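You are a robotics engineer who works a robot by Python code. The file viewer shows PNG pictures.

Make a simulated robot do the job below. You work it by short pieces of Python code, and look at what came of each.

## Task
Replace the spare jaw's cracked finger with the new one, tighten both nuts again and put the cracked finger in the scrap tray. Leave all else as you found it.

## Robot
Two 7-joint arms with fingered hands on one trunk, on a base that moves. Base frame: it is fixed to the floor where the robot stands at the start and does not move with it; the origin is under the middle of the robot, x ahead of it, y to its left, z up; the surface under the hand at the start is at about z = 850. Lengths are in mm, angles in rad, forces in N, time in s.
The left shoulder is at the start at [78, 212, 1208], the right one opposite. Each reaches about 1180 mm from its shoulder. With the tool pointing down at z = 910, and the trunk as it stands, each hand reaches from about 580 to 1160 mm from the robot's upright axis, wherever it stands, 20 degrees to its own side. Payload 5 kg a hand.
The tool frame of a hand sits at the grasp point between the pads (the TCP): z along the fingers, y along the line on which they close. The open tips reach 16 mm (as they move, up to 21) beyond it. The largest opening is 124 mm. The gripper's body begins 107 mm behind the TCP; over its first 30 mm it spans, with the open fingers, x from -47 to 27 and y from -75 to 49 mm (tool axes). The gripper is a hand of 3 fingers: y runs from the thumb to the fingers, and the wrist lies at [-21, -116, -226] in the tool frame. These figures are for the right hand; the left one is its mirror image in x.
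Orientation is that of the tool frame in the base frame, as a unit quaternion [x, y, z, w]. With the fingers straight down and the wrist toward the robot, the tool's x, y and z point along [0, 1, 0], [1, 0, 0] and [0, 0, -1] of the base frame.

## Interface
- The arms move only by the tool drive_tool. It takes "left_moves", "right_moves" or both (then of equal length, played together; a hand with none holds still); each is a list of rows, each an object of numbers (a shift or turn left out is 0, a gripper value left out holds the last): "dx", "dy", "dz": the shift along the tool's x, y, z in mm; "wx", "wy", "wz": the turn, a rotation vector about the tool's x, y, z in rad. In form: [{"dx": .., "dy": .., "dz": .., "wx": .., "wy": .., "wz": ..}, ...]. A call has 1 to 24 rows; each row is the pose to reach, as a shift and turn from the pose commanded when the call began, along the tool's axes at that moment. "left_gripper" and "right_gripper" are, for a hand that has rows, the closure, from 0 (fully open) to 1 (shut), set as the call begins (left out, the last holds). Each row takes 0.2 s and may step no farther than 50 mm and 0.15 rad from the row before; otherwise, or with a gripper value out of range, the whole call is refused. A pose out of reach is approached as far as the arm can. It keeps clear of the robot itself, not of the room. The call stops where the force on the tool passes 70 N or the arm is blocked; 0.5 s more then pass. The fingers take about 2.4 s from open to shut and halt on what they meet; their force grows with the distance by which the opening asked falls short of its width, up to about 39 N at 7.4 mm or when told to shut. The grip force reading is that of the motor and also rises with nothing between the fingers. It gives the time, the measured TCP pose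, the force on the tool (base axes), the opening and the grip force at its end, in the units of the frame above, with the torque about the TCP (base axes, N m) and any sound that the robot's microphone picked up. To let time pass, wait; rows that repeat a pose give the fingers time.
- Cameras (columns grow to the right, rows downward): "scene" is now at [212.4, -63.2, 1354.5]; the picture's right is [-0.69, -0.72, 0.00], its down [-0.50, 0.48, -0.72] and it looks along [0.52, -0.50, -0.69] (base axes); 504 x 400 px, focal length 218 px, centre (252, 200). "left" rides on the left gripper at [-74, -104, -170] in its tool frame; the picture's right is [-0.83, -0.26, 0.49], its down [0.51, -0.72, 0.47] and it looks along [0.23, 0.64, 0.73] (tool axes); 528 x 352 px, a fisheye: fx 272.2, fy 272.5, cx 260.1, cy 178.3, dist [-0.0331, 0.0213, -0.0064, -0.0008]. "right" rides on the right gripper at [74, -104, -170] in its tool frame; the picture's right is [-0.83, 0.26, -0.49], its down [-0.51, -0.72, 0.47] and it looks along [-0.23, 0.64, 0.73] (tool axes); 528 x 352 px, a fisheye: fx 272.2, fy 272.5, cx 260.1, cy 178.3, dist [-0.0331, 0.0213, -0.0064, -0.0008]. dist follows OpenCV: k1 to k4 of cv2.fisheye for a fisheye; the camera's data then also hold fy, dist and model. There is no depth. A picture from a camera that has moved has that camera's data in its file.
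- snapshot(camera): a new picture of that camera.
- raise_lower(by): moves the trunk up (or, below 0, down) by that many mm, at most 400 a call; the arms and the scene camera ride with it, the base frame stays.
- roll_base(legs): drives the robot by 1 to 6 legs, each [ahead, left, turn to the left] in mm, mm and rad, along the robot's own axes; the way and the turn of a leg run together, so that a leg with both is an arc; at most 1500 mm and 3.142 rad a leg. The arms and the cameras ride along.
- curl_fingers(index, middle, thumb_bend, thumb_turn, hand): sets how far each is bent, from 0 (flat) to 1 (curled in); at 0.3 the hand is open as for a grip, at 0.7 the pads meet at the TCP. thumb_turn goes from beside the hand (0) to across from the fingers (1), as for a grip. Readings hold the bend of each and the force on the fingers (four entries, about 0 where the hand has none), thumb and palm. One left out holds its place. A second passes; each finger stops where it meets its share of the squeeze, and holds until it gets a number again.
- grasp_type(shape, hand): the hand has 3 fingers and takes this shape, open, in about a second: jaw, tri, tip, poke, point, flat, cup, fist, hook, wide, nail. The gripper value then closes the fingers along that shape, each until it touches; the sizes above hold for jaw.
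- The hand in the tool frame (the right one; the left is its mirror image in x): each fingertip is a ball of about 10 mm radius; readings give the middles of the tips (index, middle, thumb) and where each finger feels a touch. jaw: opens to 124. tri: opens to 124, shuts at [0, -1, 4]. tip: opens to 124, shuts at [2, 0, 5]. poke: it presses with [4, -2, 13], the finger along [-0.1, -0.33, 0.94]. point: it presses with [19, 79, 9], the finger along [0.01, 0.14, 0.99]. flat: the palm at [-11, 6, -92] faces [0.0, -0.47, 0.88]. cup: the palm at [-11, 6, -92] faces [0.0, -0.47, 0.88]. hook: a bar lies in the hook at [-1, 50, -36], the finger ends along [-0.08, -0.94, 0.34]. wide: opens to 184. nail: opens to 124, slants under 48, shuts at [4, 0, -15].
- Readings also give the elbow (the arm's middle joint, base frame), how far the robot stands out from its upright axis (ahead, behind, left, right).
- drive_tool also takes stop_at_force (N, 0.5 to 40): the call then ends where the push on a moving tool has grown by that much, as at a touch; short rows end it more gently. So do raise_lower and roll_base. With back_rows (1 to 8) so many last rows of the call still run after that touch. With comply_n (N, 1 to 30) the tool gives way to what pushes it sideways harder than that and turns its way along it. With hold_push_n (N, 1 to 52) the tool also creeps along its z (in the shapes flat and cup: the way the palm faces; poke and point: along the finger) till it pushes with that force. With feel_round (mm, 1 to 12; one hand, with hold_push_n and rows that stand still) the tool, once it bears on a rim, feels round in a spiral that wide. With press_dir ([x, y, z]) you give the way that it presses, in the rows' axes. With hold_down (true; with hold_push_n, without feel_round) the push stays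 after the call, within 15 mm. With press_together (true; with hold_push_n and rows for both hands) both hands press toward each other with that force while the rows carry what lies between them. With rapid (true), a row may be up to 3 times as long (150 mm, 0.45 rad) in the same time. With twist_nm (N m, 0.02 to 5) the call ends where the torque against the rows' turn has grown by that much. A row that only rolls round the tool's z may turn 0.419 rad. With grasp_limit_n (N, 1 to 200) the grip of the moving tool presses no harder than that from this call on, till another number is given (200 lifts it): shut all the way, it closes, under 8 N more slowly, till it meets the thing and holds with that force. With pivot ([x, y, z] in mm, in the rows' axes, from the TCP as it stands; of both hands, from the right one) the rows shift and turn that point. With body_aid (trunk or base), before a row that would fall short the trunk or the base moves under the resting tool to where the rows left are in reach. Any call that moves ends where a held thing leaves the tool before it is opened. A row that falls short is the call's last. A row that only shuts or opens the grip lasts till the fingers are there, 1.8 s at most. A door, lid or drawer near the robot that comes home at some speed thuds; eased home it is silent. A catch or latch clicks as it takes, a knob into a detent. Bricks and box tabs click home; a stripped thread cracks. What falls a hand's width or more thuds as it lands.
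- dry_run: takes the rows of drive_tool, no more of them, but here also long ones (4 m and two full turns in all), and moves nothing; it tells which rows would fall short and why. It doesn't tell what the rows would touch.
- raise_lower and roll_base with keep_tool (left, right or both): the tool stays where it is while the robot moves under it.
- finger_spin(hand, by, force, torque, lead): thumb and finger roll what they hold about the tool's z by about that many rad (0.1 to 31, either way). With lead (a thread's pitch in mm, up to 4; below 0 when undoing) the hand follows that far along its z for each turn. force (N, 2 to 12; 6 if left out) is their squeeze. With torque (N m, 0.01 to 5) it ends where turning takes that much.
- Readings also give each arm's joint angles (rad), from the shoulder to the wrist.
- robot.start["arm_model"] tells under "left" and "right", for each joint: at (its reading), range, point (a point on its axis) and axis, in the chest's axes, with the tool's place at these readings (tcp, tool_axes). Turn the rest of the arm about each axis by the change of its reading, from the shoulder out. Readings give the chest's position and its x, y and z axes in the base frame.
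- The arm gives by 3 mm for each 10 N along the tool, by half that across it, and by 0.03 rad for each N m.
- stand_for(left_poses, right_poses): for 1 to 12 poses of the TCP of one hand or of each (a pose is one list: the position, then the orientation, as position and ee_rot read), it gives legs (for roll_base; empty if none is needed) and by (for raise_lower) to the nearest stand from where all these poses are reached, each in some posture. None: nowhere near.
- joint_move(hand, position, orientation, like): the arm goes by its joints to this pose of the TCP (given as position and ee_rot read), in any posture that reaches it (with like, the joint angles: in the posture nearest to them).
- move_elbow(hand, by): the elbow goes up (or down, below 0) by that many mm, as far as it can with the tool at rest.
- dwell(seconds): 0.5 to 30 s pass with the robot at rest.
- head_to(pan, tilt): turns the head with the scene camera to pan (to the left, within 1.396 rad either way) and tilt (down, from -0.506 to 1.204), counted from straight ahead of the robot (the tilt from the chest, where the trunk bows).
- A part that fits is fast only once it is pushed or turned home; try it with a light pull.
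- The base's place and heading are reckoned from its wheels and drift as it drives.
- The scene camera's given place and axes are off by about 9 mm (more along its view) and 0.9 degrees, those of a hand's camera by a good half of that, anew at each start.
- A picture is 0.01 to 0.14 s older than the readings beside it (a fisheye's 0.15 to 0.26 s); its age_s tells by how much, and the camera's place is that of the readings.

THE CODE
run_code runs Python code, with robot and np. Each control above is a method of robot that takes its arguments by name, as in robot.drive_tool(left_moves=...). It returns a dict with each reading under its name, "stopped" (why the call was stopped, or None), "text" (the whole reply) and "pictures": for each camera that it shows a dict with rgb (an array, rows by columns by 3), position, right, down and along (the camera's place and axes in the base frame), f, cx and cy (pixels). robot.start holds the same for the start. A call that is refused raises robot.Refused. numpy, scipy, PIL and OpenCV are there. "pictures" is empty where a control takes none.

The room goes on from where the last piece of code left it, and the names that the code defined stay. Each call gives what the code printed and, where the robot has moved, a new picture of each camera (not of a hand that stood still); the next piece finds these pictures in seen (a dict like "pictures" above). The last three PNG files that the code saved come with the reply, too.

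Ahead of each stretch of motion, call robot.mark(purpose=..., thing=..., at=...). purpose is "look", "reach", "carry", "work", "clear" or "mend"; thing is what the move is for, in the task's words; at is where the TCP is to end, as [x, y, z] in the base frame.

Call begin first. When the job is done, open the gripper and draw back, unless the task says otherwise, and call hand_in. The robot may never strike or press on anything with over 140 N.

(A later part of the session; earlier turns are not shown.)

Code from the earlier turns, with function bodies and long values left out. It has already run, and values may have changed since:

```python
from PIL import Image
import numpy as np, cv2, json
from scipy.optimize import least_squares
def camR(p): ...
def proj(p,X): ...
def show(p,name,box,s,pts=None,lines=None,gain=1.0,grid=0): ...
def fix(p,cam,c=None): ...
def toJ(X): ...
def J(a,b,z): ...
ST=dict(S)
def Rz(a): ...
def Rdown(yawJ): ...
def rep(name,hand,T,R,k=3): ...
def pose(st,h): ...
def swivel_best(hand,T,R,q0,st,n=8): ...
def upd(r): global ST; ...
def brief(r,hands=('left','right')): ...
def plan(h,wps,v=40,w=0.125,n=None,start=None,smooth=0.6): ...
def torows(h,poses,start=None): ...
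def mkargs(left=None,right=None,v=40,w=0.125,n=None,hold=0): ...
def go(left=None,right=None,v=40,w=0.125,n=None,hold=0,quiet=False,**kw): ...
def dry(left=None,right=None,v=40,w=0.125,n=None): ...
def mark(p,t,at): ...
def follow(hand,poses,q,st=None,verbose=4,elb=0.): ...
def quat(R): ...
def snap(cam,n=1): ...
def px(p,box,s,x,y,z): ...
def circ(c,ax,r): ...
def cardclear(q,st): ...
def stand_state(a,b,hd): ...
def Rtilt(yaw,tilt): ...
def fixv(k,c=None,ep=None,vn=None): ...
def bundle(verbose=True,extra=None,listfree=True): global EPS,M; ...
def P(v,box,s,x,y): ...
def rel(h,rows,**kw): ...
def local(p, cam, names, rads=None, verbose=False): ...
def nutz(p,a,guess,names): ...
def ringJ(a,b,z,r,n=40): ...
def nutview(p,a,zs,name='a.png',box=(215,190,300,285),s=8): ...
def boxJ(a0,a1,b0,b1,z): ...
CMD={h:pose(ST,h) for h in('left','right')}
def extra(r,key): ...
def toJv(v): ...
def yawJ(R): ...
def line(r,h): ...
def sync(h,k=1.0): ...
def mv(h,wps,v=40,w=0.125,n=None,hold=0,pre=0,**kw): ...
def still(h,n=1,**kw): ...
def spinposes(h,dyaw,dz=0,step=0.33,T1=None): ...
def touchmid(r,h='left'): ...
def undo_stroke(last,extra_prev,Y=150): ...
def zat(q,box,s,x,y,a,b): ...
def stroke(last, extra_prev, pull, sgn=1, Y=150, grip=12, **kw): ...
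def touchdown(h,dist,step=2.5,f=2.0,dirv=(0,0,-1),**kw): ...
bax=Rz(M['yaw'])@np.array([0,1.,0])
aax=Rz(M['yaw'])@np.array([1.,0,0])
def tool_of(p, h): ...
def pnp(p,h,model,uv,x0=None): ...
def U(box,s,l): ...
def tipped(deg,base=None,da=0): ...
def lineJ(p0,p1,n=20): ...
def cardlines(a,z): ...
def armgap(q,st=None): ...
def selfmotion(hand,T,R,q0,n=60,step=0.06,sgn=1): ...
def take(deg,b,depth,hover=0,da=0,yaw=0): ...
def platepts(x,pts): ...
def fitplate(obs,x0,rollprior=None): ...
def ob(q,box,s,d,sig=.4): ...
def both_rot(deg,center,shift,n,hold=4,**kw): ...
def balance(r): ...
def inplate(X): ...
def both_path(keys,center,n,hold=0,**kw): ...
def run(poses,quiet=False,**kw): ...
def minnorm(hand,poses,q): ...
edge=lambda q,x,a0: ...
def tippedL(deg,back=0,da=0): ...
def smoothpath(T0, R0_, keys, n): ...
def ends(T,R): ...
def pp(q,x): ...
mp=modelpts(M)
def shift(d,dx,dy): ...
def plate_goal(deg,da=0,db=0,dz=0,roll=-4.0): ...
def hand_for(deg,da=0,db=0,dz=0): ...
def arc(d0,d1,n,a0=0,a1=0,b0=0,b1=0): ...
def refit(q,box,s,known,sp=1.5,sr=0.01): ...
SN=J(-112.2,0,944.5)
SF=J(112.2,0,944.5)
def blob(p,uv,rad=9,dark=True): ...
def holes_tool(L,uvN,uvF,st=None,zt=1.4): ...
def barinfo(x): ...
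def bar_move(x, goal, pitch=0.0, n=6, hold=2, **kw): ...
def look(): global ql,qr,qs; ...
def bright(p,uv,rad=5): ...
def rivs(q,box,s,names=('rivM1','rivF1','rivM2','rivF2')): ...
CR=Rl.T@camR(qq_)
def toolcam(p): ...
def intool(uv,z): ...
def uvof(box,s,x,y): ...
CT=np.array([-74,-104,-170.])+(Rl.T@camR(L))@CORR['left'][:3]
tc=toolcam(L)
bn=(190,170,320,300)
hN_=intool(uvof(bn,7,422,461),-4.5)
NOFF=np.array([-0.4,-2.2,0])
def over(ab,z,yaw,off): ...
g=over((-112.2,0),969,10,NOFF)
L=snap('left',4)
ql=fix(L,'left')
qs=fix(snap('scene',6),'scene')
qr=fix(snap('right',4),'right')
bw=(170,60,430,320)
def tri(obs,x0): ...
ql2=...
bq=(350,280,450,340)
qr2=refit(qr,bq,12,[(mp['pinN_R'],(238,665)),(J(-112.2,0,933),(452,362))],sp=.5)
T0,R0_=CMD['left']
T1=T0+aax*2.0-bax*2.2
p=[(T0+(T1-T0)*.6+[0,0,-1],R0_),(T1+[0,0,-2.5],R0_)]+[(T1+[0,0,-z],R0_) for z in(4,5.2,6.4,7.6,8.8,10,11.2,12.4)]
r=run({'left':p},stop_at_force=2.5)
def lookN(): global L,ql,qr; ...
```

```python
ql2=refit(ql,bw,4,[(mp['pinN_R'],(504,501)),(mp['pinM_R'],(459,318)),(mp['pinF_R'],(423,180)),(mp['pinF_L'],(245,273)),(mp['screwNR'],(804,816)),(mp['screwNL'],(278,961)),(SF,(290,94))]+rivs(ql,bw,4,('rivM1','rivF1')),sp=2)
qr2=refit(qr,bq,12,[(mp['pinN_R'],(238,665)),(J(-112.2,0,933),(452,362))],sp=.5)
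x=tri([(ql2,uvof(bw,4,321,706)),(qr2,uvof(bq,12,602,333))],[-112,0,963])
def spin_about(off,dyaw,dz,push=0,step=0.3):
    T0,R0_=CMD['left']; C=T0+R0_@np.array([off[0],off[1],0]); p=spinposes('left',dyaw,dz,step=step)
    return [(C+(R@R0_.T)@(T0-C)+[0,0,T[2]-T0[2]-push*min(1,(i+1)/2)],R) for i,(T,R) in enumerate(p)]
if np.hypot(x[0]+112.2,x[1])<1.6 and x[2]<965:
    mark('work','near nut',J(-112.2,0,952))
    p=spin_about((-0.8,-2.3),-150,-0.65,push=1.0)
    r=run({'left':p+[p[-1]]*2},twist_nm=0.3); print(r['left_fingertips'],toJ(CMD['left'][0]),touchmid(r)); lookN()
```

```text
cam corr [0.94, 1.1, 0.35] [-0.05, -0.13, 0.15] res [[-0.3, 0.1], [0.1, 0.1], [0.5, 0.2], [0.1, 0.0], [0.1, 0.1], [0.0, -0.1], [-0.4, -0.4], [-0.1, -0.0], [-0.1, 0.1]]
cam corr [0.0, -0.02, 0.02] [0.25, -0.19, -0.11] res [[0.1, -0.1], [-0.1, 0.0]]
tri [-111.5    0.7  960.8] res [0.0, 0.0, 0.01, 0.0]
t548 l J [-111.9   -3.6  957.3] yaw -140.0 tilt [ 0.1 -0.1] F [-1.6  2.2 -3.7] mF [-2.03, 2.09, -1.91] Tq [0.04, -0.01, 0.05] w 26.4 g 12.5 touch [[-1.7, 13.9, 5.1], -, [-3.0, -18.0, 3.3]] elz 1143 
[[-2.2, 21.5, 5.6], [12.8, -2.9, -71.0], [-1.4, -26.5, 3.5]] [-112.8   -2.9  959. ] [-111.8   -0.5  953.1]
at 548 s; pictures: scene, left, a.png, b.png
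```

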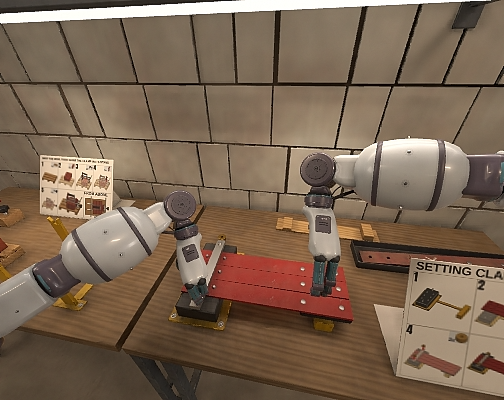

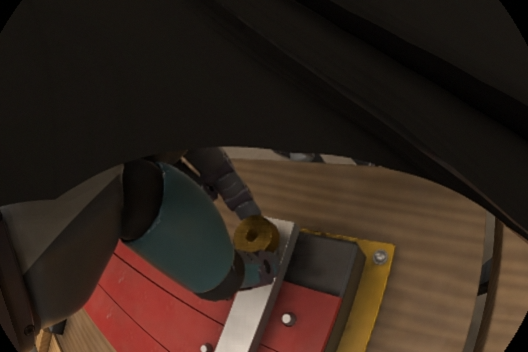

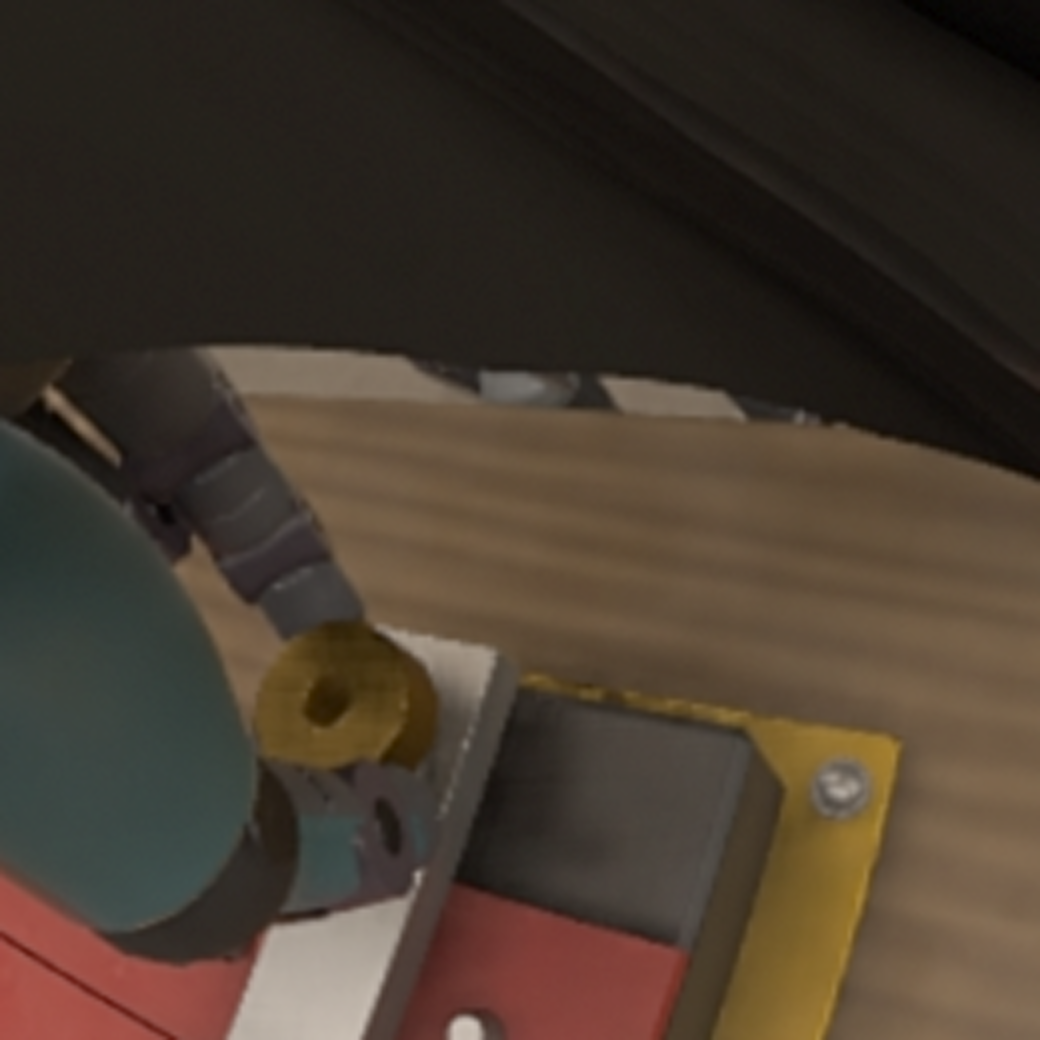

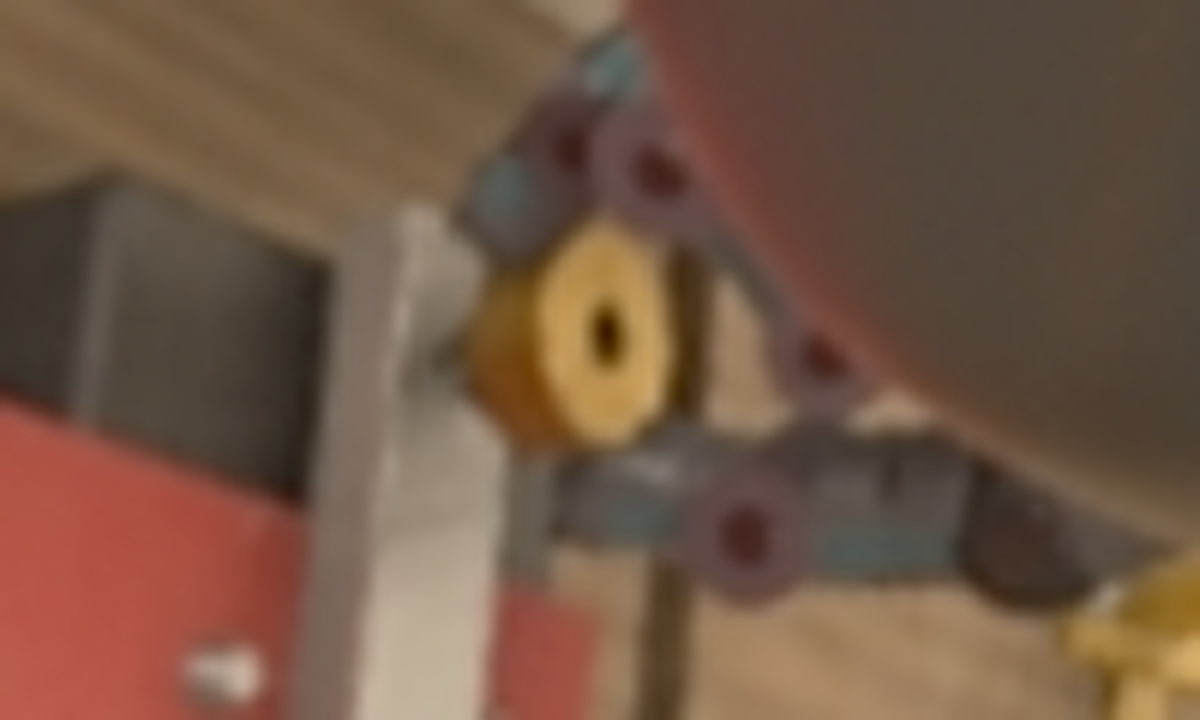

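```python
def strokeUp(cen,y0,Y=150,grip=12,tw=0.2,step=0.33,dz0=0):
    # open, swing back to yaw y0 over cen, close, turn clockwise by Y
    T0,R0_=CMD['left']; back=(y0-yawJ(R0_))%360
    p=spinposes('left',back,dz0,step=0.38); T1=J(cen[0],cen[1],T0[2]); n=len(p)
    p=[(T+(T1-T0)*min(1,(i+1)/4),R) for i,(T,R) in enumerate(p)]
    r=run({'left':[CMD['left']]+p},left_gripper=0.63,quiet=True); assert not r['stopped'],r['stopped']
    r=still('left',left_gripper=1.0,grasp_limit_n=grip,quiet=True); m0=touchmid(r); F0=toJv(r.get('left_mean force',r['left_ft_force']))
    assert m0 is not None and r['left_width']>20,(m0,r['left_width'])
    p=spinposes('left',-Y,-1.5*Y/360,step=step); z0=T0[2]+dz0
    r=run({'left':p},twist_nm=tw)
    if r['stopped']:
        yw=yawJ(pose(r,'left')[1]); CMD['left']=(J(cen[0],cen[1],z0-1.5*((y0-yw)%360)/360),Rdown(yw))
    print('    grip',m0,'F0',F0,'end',touchmid(r),'cmd',toJ(CMD['left'][0]),'turned %.0f'%((y0-yawJ(CMD['left'][1]))%360))
    return r,F0
cenN=np.array([-112.3,-0.2])
for k in range(4):
    r,F0=strokeUp(cenN,10)
    F1=toJv(r['left_ft_force']); cenN=cenN+np.clip(0.08*(F0+F1)[:2]/2,-.5,.5)
    if r['stopped']: break
qr=fix(snap('right',4),'right'); _=show(qr,'/tmp/b.png',bq,12,gain=1.3)
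```

```text
t556 l J [-111.7   -1.6  957.6] yaw -139.9 tilt [ 0.3 -0.3] F [-0.5  1.5 -0.4]  Tq [-0.0, 0.03, 0.02] w 28.3 g 6.5 touch [[0.9, 15.8, 5.2], -, [-2.8, -17.2, 2.5]] elz 1155 
    grip [-111.5   -1.7  954.2] F0 [-0.3 -0.1  0.1] end [-111.7   -0.4  953.7] cmd [-112.3   -0.2  958.4] turned 150
t563 l J [-112.    -0.2  958.9] yaw -139.9 tilt [-0.1 -0.3] F [-3.1 -1.3  1. ]  Tq [-0.04, 0.03, 0.02] w 28.1 g 12.2 touch [[1.1, 18.1, 4.9], -, [0.4, -16.6, 2.7]] elz 1158 
    grip [-111.7    0.9  954. ] F0 [ 0.3 -0.2  0.1] end [-112.1   -1.3  955.1] cmd [-112.3   -0.1  957.8] turned 150
t571 l J [-110.9   -1.3  958.8] yaw -139.9 tilt [-0.  -0.1] F [-0.6 -0.   1.5]  Tq [0.04, 0.03, 0.02] w 27.4 g 12.5 touch [[-2.4, 16.2, 4.9], -, [-0.7, -16.8, 2.8]] elz 1167 
    grip [-111.9   -2.8  954.5] F0 [-0.1  0.1  0.1] end [-111.7    0.1  954.9] cmd [-112.4   -0.2  957.2] turned 150
t579 l J [-111.9   -0.7  957.9] yaw -139.9 tilt [ 0.4 -0.2] F [-1.7 -0.7 -0.8]  Tq [-0.0, 0.01, 0.07] w 23.6 g 11.3 touch [[-1.3, 14.9, 5.1], -, [-1.0, -17.4, 4.7]] elz 1172 
    grip [-111.9   -1.5  952.9] F0 [0.2 0.1 0.1] end [-111.6    1.   953. ] cmd [-112.5   -0.2  956.5] turned 150
at 579 s; pictures: scene, left, b.png
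```

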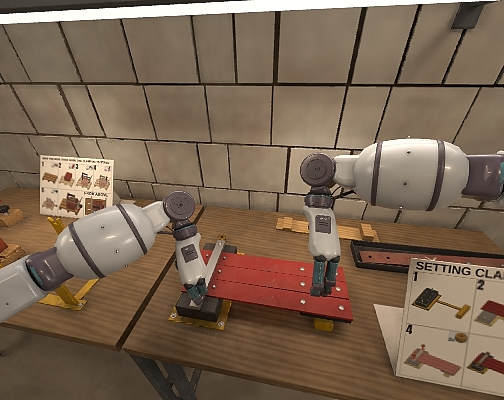

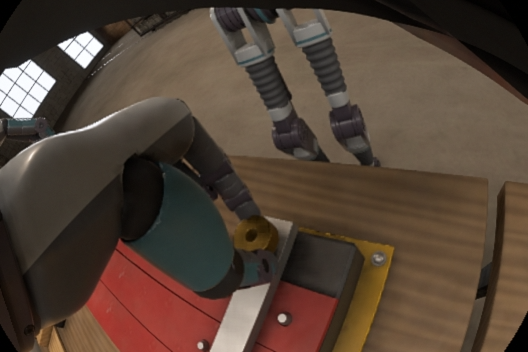

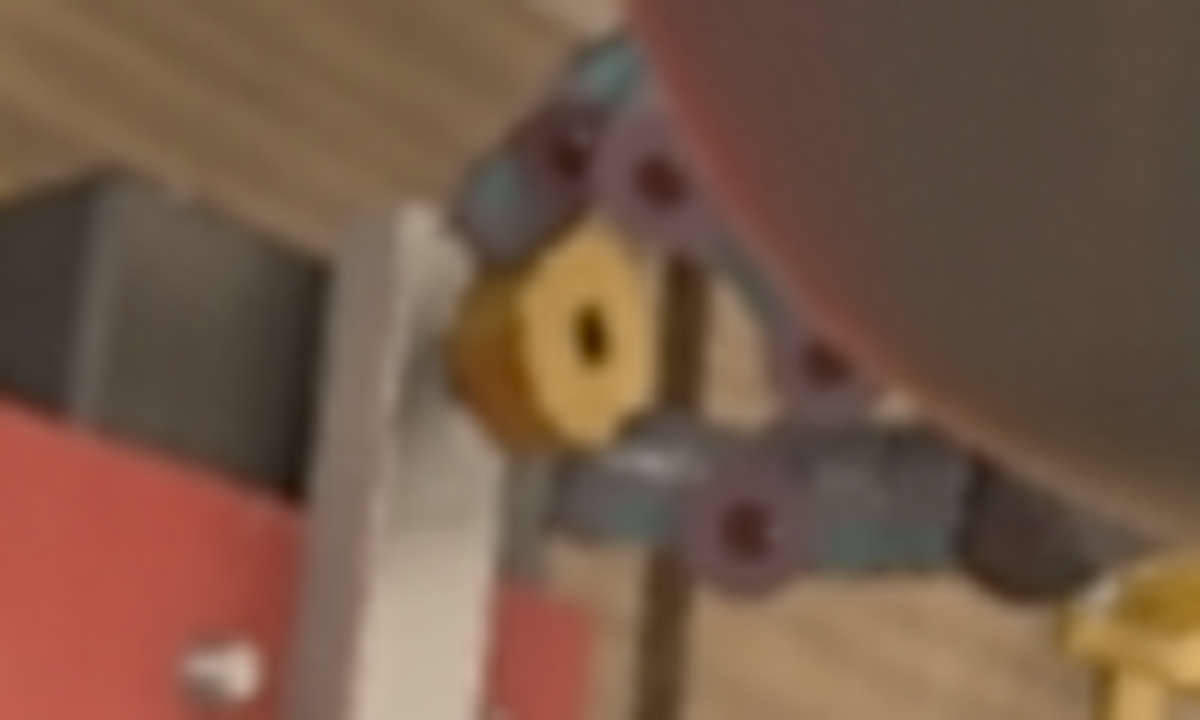

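```python
znut=958.4
for k in range(7):
    dz0=float(np.clip(0.6*((znut-3.2)-toJ(pose(ST,'left')[0])[2]),-2,1))
    r,F0=strokeUp(cenN,10,dz0=dz0); znut=max(955,znut-.625)
    F1=toJv(r['left_ft_force']); cenN=cenN+np.clip(0.08*(F0+F1)[:2]/2,-.5,.5)
    if r['stopped'] or abs(r['left_wrist_torque'][2])>0.14: break
qr=fix(snap('right',4),'right'); _=show(qr,'/tmp/b.png',bq,12,pts=proj(qr,[J(-112.2,0,955),mp['pinN_R']]),gain=1.3)
```

```text
t586 l J [-111.7   -0.1  955.4] yaw -140.2 tilt [0.3 0.2] F [-2.  -0.4 -0.4]  Tq [-0.05, 0.06, -0.01] w 26.0 g 5.4 touch [[0.4, 15.9, 5.4], -, [-1.8, -16.9, 3.0]] elz 1167 
    grip [-112.    -0.3  950.3] F0 [0.4 0.1 0.4] end [-111.7    0.8  951.2] cmd [-112.5   -0.2  954.3] turned 150
t594 l J [-113.2   -1.1  953.6] yaw -139.8 tilt [ 0.2 -0.1] F [-4.   5.2 -0.2]  Tq [-0.01, 0.01, 0.03] w 26.8 g 11.8 touch [[0.2, 15.4, 4.6], -, [-0.4, -17.5, 4.3]] elz 1174 
    grip [-110.4   -1.6  948.4] F0 [1.  0.1 0. ] end [-112.5   -0.3  949.2] cmd [-112.6   -0.2  953.2] turned 150
t602 l J [-112.9   -1.1  952. ] yaw -139.9 tilt [ 0.2 -0.3] F [-2.   2.2 -0.5]  Tq [-0.03, -0.0, 0.06] w 24.3 g 11.9 touch [[-3.3, 14.4, 5.1], -, [0.2, -17.4, 4.0]] elz 1165 
    grip [-110.6   -1.5  948.4] F0 [0.6 0.2 0.2] end [-112.8    1.1  947.4] cmd [-112.7   -0.   952.8] turned 150
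t610 l J [-111.8   -1.2  951.9] yaw -140.0 tilt [ 0.2 -0.1] F [ 0.9 -1.1 -0.1]  Tq [-0.05, 0.01, 0.04] w 23.3 g 11.8 touch [[-1.4, 14.9, 5.9], -, [-0.7, -15.9, 4.0]] elz 1170 
    grip [-110.7   -2.3  947.9] F0 [0.7 0.2 0.1] end [-112.1   -0.1  946.9] cmd [-112.8    0.1  952.9] turned 150
t618 l J [-110.2   -0.5  951.8] yaw -139.9 tilt [ 0.1 -0.4] F [-1.6  4.1  0.6]  Tq [0.01, 0.03, 0.01] w 27.4 g 12.2 touch [[-0.2, 15.4, 5.0], -, [-2.5, -16.8, 4.2]] elz 1165 
    grip [-111.5   -0.9  947.3] F0 [-0.4 -0.2  0.1] end [-110.6    0.9  947.2] cmd [-112.7    0.   952.8] turned 150
t625 l J [-112.3    1.6  952.4] yaw -140.2 tilt [0.2 0.2] F [-2.8  3.8  0.8]  Tq [0.04, 0.03, 0.02] w 27.4 g 12.2 touch [[0.2, 17.4, 5.0], -, [-0.9, -16.2, 4.3]] elz 1172 
    grip [-111.9   -0.8  948.4] F0 [-0.1 -0.4  0.4] end [-113.     1.5  947.7] cmd [-112.8    0.2  952.3] turned 150
t633 l J [-110.2    0.1  950.8] yaw -140.0 tilt [ 0.1 -0.3] F [-0.2  1.3  0.3]  Tq [-0.04, -0.01, 0.04] w 29.2 g 8.6 touch [[-2.7, 16.2, 5.1], -, [1.0, -15.7, 2.6]] elz 1159 
    grip [-110.7   -1.7  947.6] F0 [0.4 0.  0.1] end [-110.9    0.6  946.9] cmd [-112.9    0.3  951.3] turned 150
at 633 s; pictures: scene, left, b.png
```

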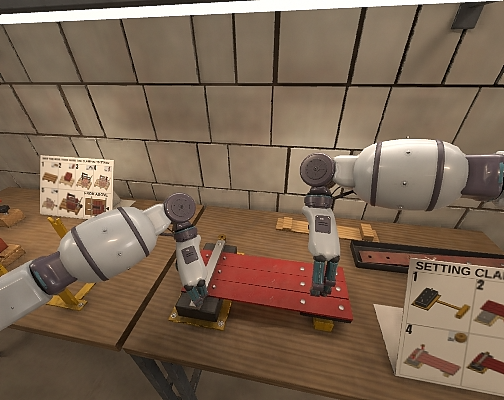

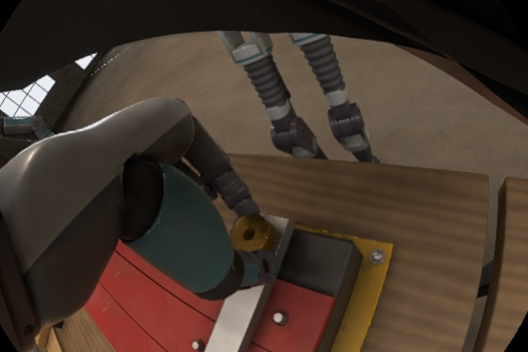

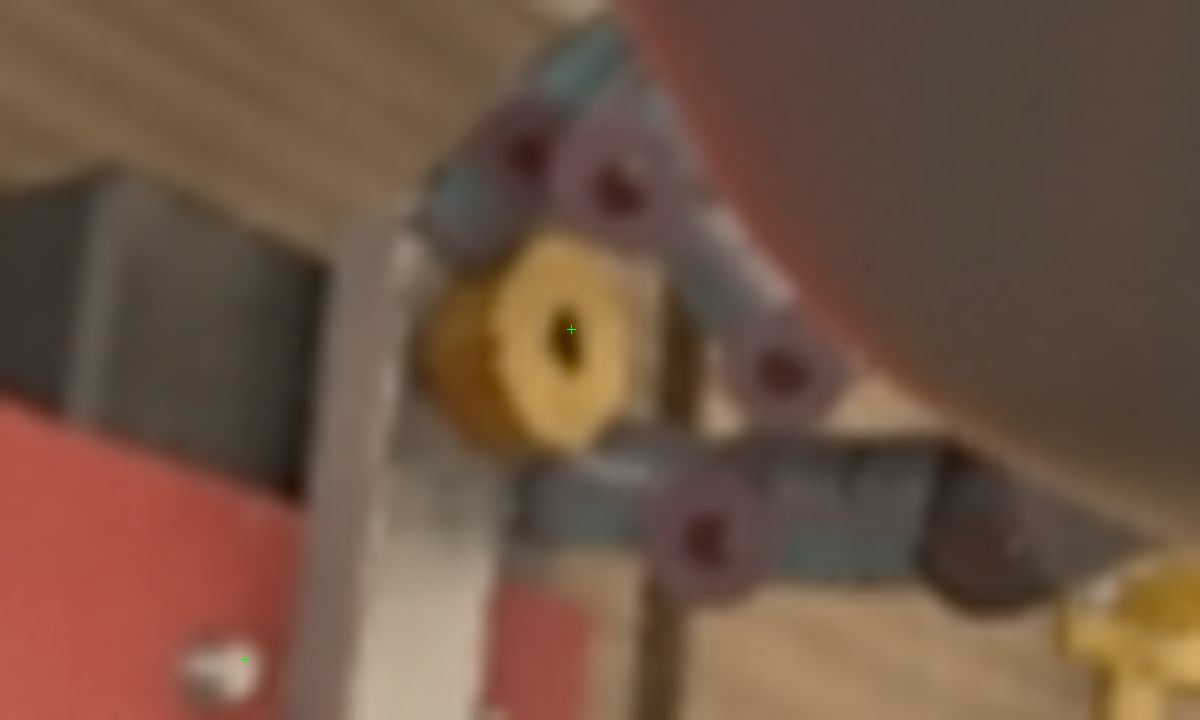

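```python
r,F0=strokeUp(cenN,10,dz0=0.4,tw=0.16,step=0.24,grip=14); print(r['left_fingertips'],r['left_finger forces'])
qr=fix(snap('right',4),'right'); _=show(qr,'/tmp/b.png',bq,12,pts=proj(qr,[J(-112.2,0,955),mp['pinN_R']]),gain=1.3)
```

```text
t642 l J [-113.5   -1.5  950.2] yaw -140.0 tilt [-0.1 -0.3] F [-0.9  0.1 -0.1]  Tq [-0.02, 0.02, 0.03] w 26.5 g 14.0 touch [[-2.1, 15.0, 5.3], -, [-1.4, -17.0, 2.6]] elz 1170 
    grip [-111.9   -1.4  946.3] F0 [0.7 0.2 0.1] end [-113.9    0.5  946.2] cmd [-112.9    0.4  951.1] turned 150
[[-2.4, 21.5, 5.0], [13.4, -3.3, -71.5], [-0.5, -25.3, 2.5]] [12.1, 0.0, 0.1, 0.1, 12.6, 0.1]
at 642 s; pictures: scene, b.png
```

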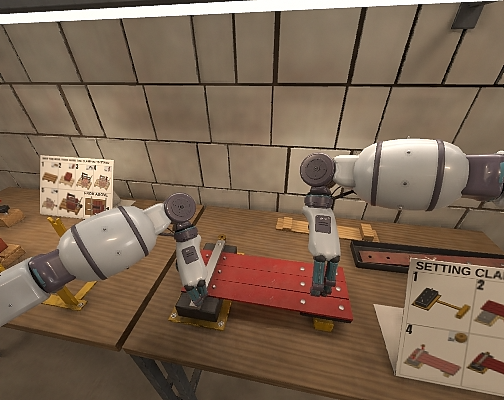

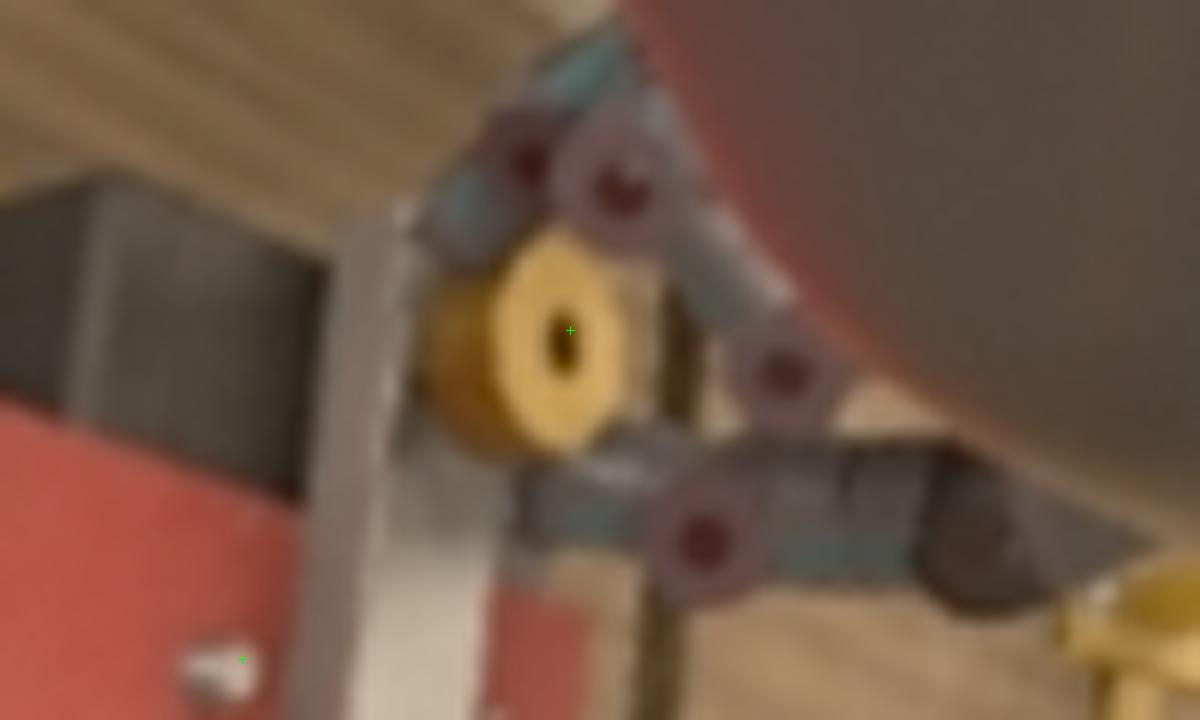

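```python
for k in range(2):
    r,F0=strokeUp(cenN+[0.4,0],10,dz0=0.6,tw=0.16,step=0.24,grip=14); print(r['left_fingertips'],r['left_finger forces'])
    if r['stopped'] or abs(r['left_wrist_torque'][2])>0.1: break
qr=fix(snap('right',4),'right'); _=show(qr,'/tmp/b.png',bq,12,pts=proj(qr,[J(-112.2,0,955),mp['pinN_R']]),gain=1.3)
```

```text
t650 l J [-112.    -1.   952.7] yaw -109.8 tilt [ 0.7 -0.2] F [-1.6 -0.2  0.5]  Tq [-0.03, -0.01, 0.15] w 27.6 g 14.2 touch [[-2.0, 14.7, 4.1], -, [-2.6, -15.4, 2.6]] elz 1158 STOP stopped in row 11 (left hand): the torque grew by the amount asked; the commanded pose is now the measured one
   | stopped in row 11 (left hand): the torque grew by the amount asked; the commanded pose is now the measured one
    grip [-111.2   -2.6  947.5] F0 [ 0.7 -0.   0. ] end [-114.     0.1  949.3] cmd [-112.5    0.4  951.2] turned 120
[[-2.3, 22.5, 4.7], [12.7, -2.8, -70.9], [-2.8, -23.0, 3.6]] [13.1, 0.0, 0.1, 0.0, 12.6, 0.0]
at 650 s; pictures: scene, left, b.png
```

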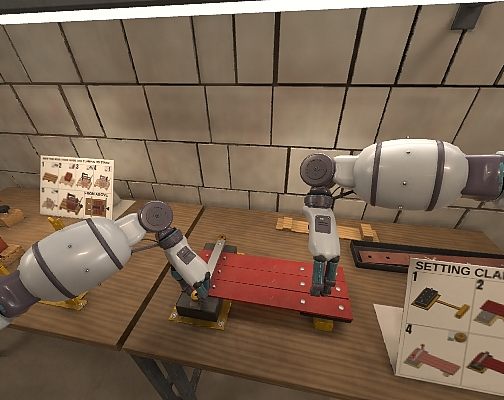

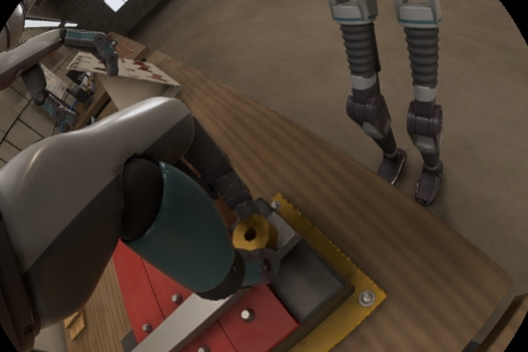

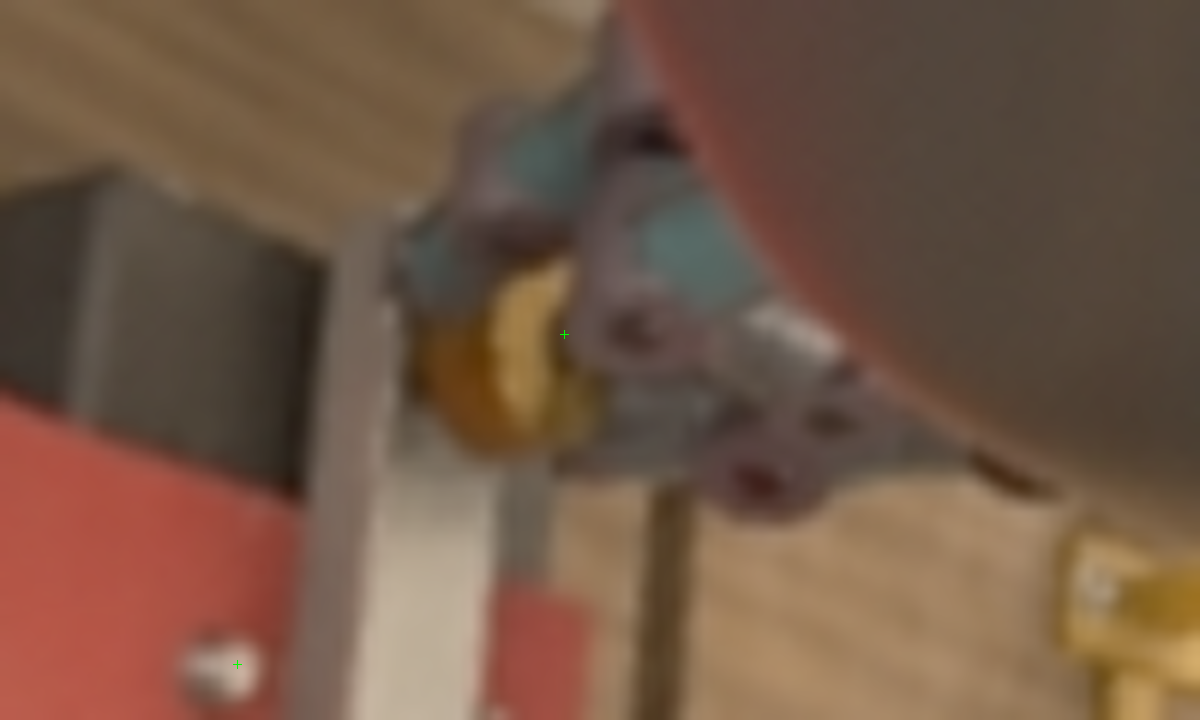

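```python
def flats(Lp,zt):
    # lie of the nut's outline in the tool frame, from its top face
    return None
La=snap('left',3)
r=still('left',left_gripper=1.0,grasp_limit_n=32); print(r['left_fingertips'])
T0,R0_=CMD['left']; y_=yawJ(R0_)
p=[(T0,R0_@Rz(np.radians(a))) for a in np.arange(3,28,3)]
r=run({'left':p},twist_nm=0.3); print(r['left_fingertips'],r['left_finger forces'])
Lb=snap('left',3)
Image.fromarray(np.hstack([show(x_,None,(200,180,310,290),6,gain=1.6) for x_ in(La,Lb)])).save('/tmp/a.png')
```

```text
t651 l J [-112.3   -1.1  952.7] yaw -109.7 tilt [ 0.6 -0.2] F [-5.1  0.8 -0.6] mF [-2.13, 0.07, 0.26] Tq [0.01, 0.0, 0.09] w 25.0 g 31.9 touch [[-1.7, 15.1, 5.5], -, [-0.6, -17.2, 3.5]] elz 1156 
[[-1.5, 20.3, 4.8], [12.7, -2.8, -70.9], [-0.5, -24.0, 3.5]]
t654 l J [-112.1   -1.1  952.8] yaw -136.2 tilt [ 0.3 -0.6] F [-2.7  1.5  0.5]  Tq [-0.03, 0.02, 0.33] w 23.9 g 32.1 touch [[-1.4, 15.3, 5.0], -, [-1.9, -16.1, 3.0]] elz 1163 
[[-1.5, 20.3, 4.8], [12.7, -2.8, -70.9], [-2.3, -24.1, 2.8]] [31.2, 0.0, 0.1, 0.1, 30.0, 0.0]
at 654 s; pictures: scene, left, a.png
```

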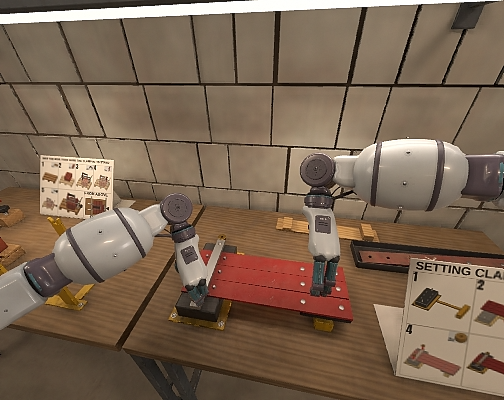

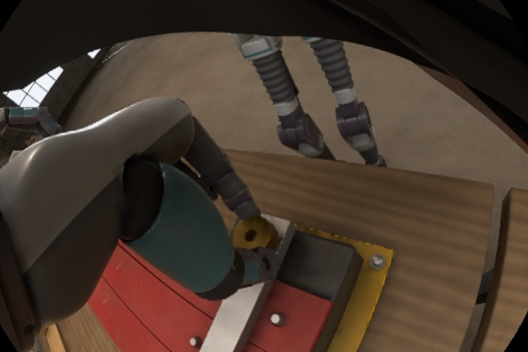

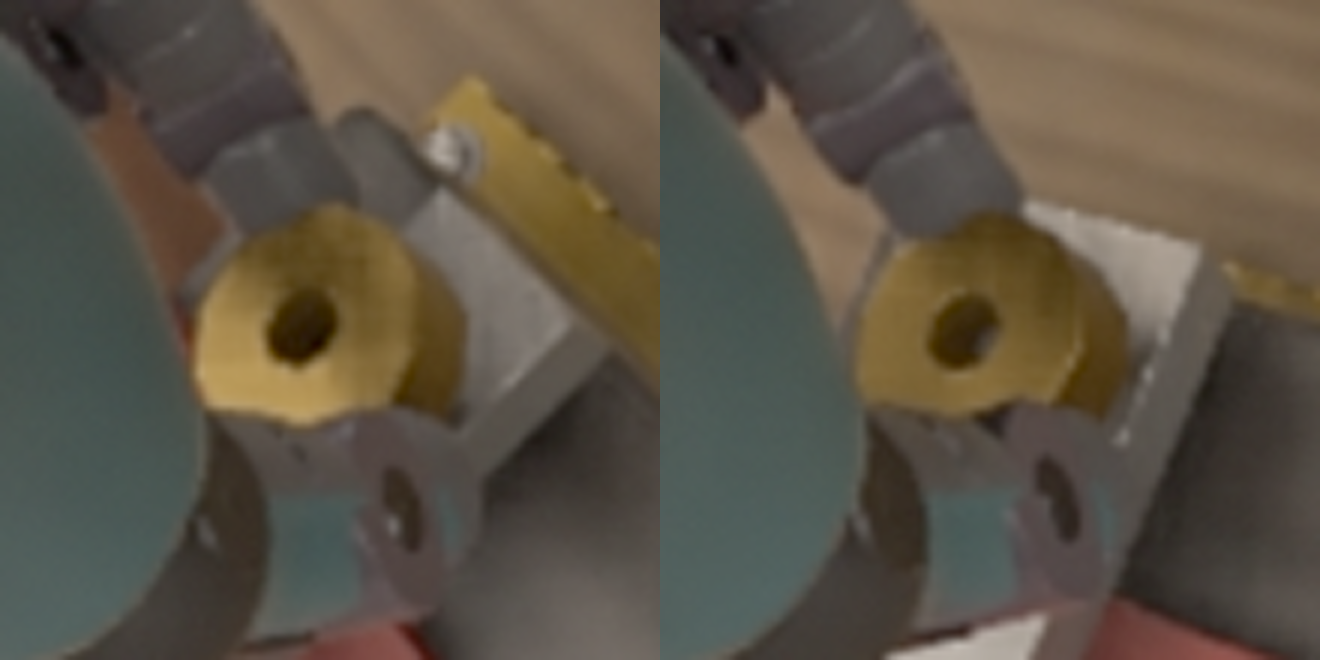

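```python
T0,R0_=CMD['left']; p=spinposes('left',-75-yawJ(R0_),-0.6,step=0.38)
r=run({'left':[CMD['left']]*2+p},left_gripper=0.63); 
r=still('left',3,left_gripper=1.0,grasp_limit_n=38); print(r['left_fingertips'])
La=snap('left',6)
T0,R0_=CMD['left']
p=[(T0,R0_@Rz(np.radians(a))) for a in(2,5,8,11,14,16,16,16)]
r=run({'left':p},twist_nm=0.7); print(r['left_fingertips'],r['left_finger forces'])
Lb=snap('left',6)
def topview(Lp,c,zt,half=26,s=12):
    g=np.arange(-half,half,1/s); X,Y=np.meshgrid(g+c[0],-g+c[1]); P=np.c_[X.ravel(),Y.ravel(),np.full(X.size,zt)]
    uv=proj(tc,P).reshape(*X.shape,2).astype(np.float32); im=cv2.remap(Lp['rgb'],uv[...,0],uv[...,1],cv2.INTER_CUBIC).astype(float)
    return (255*(im/255)**(1/1.5)).clip(0,255).astype(np.uint8)
Image.fromarray(np.hstack([topview(x_,(0,-2),-3) for x_ in(La,Lb)])).save('/tmp/a.png')
```

```text
t657 l J [-112.1   -1.2  952.9] yaw -75.3 tilt [ 0.6 -0.3] F [-0.2  0.8 -0.2]  Tq [0.01, -0.01, -0.02] w 47.0 g 0.0 touch None elz 1158 
t659 l J [-112.3   -0.8  952.3] yaw -75.4 tilt [ 0.6 -0.4] F [-0.5  0.8  0. ] mF [-0.16, 0.24, 0.03] Tq [-0.02, -0.01, -0.04] w 24.5 g 37.7 touch [[-1.3, 15.5, 5.0], -, [-1.3, -17.4, 2.9]] elz 1157 
[[-2.1, 20.9, 5.0], [11.1, -4.1, -67.0], [-0.8, -23.8, 2.7]]
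t661 l J [-110.3   -1.6  950.9] yaw -90.7 tilt [ 0.8 -0.6] F [4.1 0.  0.1] mF [3.35, -0.08, 0.15] Tq [-0.02, -0.04, 0.22] w 24.5 g 37.8 touch [[-2.3, 15.0, 5.4], -, [-5.2, -16.1, 3.4]] elz 1153 
[[-2.1, 20.9, 5.0], [12.1, -2.8, -71.3], [-5.4, -23.1, 2.8]] [34.9, 0.1, 0.1, 0.0, 34.6, 0.0]
at 661 s; pictures: scene, left, a.png
```

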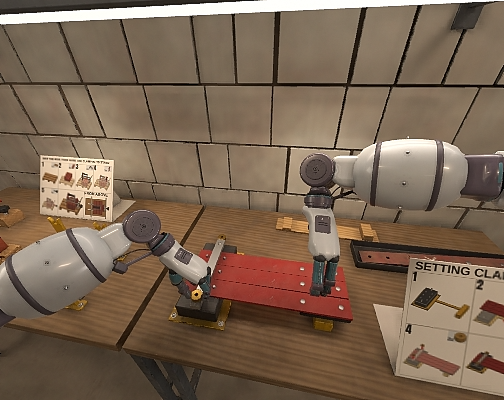

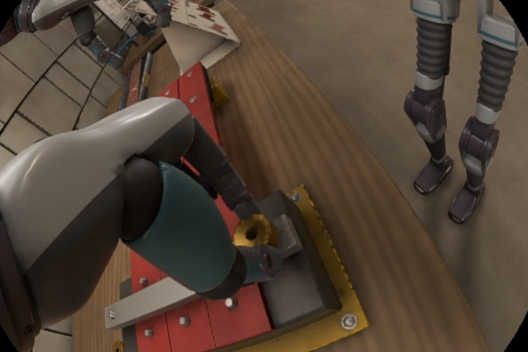

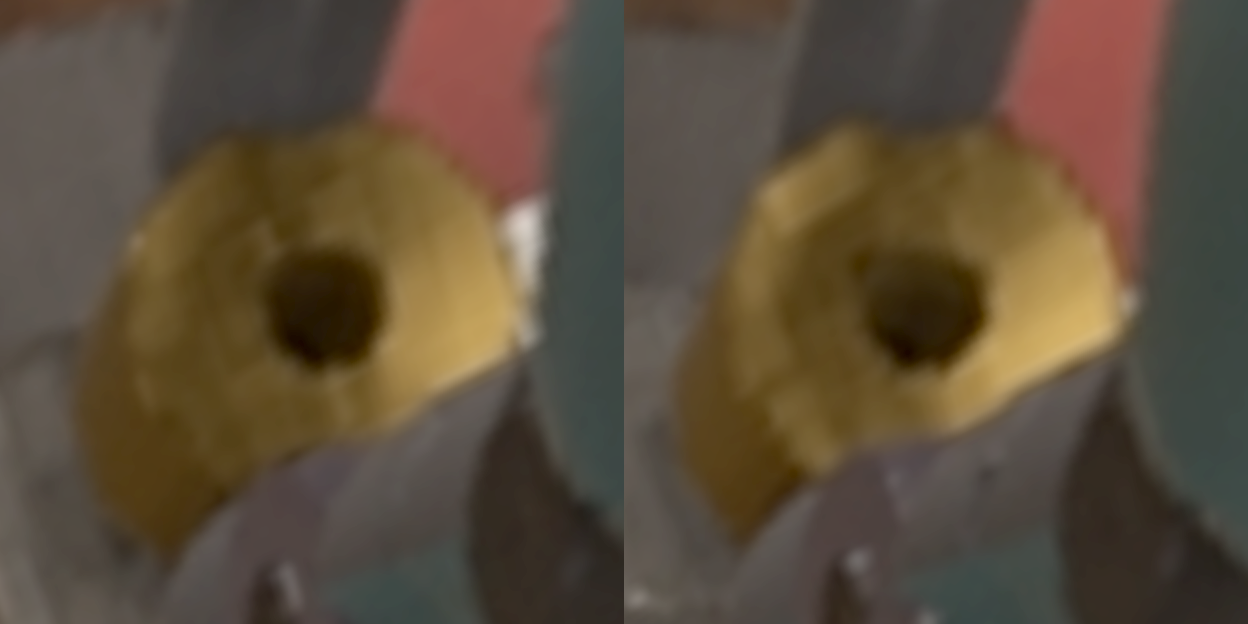

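```python
for k in range(3):
    T0,R0_=CMD['left']
    p=[(T0,R0_@Rz(np.radians(a))) for a in(3,6,9,12,15)]
    r=run({'left':p},twist_nm=0.4); print(r['left_fingertips'],r['left_finger forces'])
    Lb=snap('left',6); globals()['Lk%d'%k]=Lb
    if r['stopped'] or r['left_wrist_torque'][2]>0.55: break
Image.fromarray(np.hstack([topview(globals()['Lk%d'%j],(0,-2),-3,s=9) for j in range(k+1)])).save('/tmp/a.png')
```

```text
t662 l J [-109.7   -1.5  950.7] yaw -105.8 tilt [ 0.5 -0.7] F [ 2.9 -0.   0.7]  Tq [-0.02, -0.05, 0.27] w 24.5 g 38.0 touch [[-1.5, 14.7, 4.8], -, [-4.0, -15.9, 3.4]] elz 1157 
[[-2.1, 20.9, 5.0], [12.3, -2.0, -70.8], [-3.9, -22.6, 3.6]] [34.8, 0.1, 0.1, 0.0, 35.8, 0.0]
t664 l J [-110.    -1.8  950.7] yaw -120.5 tilt [ 0.4 -0.6] F [ 0.6 -1.1 -0.6]  Tq [-0.08, 0.01, 0.48] w 24.9 g 37.6 touch [[-2.8, 16.0, 4.9], -, [-3.8, -15.5, 3.1]] elz 1156 
[[-2.1, 20.9, 5.0], [12.3, -2.0, -70.8], [-5.3, -22.2, 3.7]] [37.5, 0.0, 0.1, 0.1, 37.0, 0.1]
t665 l J [-116.1    2.9  950.1] yaw -136.0 tilt [ 0.3 -0.4] F [-15.1  11.7   0. ]  Tq [-0.0, 0.09, -0.07] w 22.8 g 38.2 touch [[-0.5, 14.0, 5.2], -, [0.0, -14.9, 4.0]] elz 1162 
[[-3.1, 18.6, 4.8], [12.3, -2.0, -70.8], [-4.5, -22.4, 3.2]] [39.3, 0.0, 0.0, 0.0, 33.6, 0.1]
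at 665 s; pictures: scene, left, a.png
```

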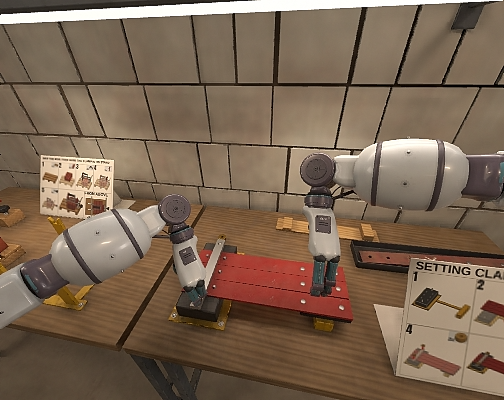

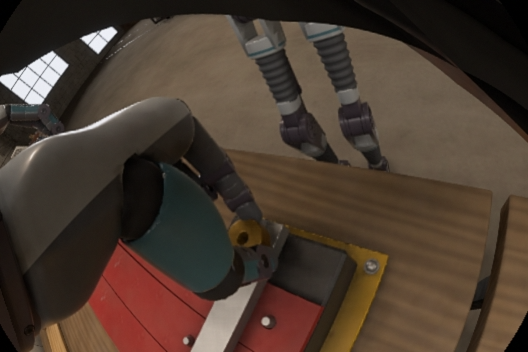

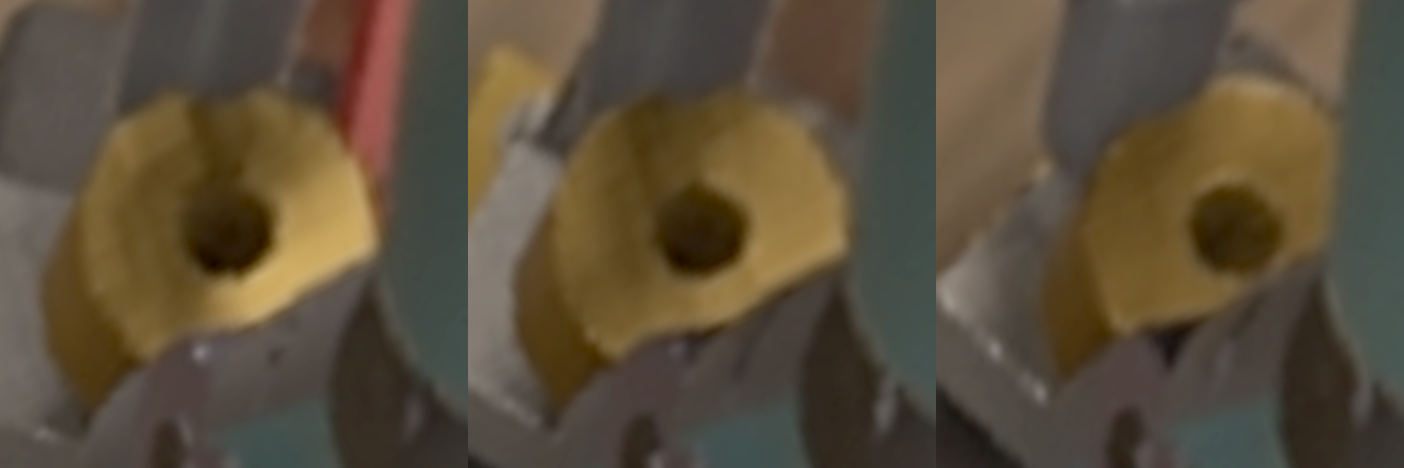

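```python
mark('clear','near nut',J(-105,3,995))
r=still('left',left_gripper=0.58)
NUTF=np.array([213.0,29.6])
T0,R0_=CMD['left']
p=plan('left',[(T0+[0,0,38],Rdown(-130)),(J(-60,12,1005),Rdown(-105)),(J(80,30,1010),Rdown(-50)),(J(200,30,985),Rdown(-6)),(J(NUTF[0]+1,NUTF[1],945),Rdown(0)),(J(*NUTF,907),Rdown(0))],v=34,w=0.135,start=CMD['left']); print(len(p))
qq=follow('left',p,ST['left_joint angles'],verbose=6)
if len(p)<=23 and np.linalg.norm(r['left_ft_force'])<4:
    mark('reach','far nut',J(*NUTF,869.5))
    r=run({'left':p+[p[-1]]*(min(2,24-len(p)))}); print(r['left_fingertips'],r['left_joint angles'])
    L=snap('left',4); bn=(200,150,360,310); _=show(L,'/tmp/a.png',bn,6,gain=1.3)
    qr=fix(snap('right',4),'right'); _=show(qr,'/tmp/b.png',bq,12,pts=proj(qr,[J(-112.2,0,955),mp['pinN_R']]),gain=1.3)
```

```text
!! left off its aim by [-4.9  3.8 -0.1]
t668 l J [-117.4    4.1  950.5] yaw -136.2 tilt [ 0.1 -0.2] F [0.5 0.5 0.1] mF [-0.15, 0.27, 0.17] Tq [0.02, -0.02, -0.01] w 52.3 g 0.1 touch None elz 1166 
22
0 True [1.26, 0.71, -1.23, 1.69, 1.84, -1.67, -1.65] mg 0.33 [-388.7  308.2 1185.2]
6 True [1.37, 0.78, -1.27, 1.64, 1.87, -1.3, -1.14] mg 0.71 [-396.6  331.7 1229.9]
12 True [1.37, 0.73, -1.26, 1.56, 1.51, -1.0, -0.4] mg 0.95 [-377.8  318.1 1227. ]
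18 True [1.37, 0.53, -1.27, 1.37, 0.92, -1.01, 0.52] mg 0.93 [-311.9  251.6 1205.9]
21 True [1.3, 0.47, -1.27, 1.27, 0.8, -0.96, 0.6] mg 0.88 [-307.7  226.7 1171.5]
   !! left off its aim by [ 2.  -3.2  3.4]
t673 l J [215.   26.4 910.4] yaw -0.3 tilt [ 0.6 -0.3] F [ 0.1  0.6 -0.1] mF [-0.26, 0.14, -0.34] Tq [-0.01, -0.0, 0.02] w 52.2 g 0.1 touch None elz 1141 
[[-0.7, 35.1, 4.4], [13.2, -4.5, -57.3], [0.0, -37.4, 3.6]] [1.215, 0.445, -1.115, 1.279, 0.728, -1.011, 0.534]
at 673 s; pictures: scene, left, a.png, b.png
```

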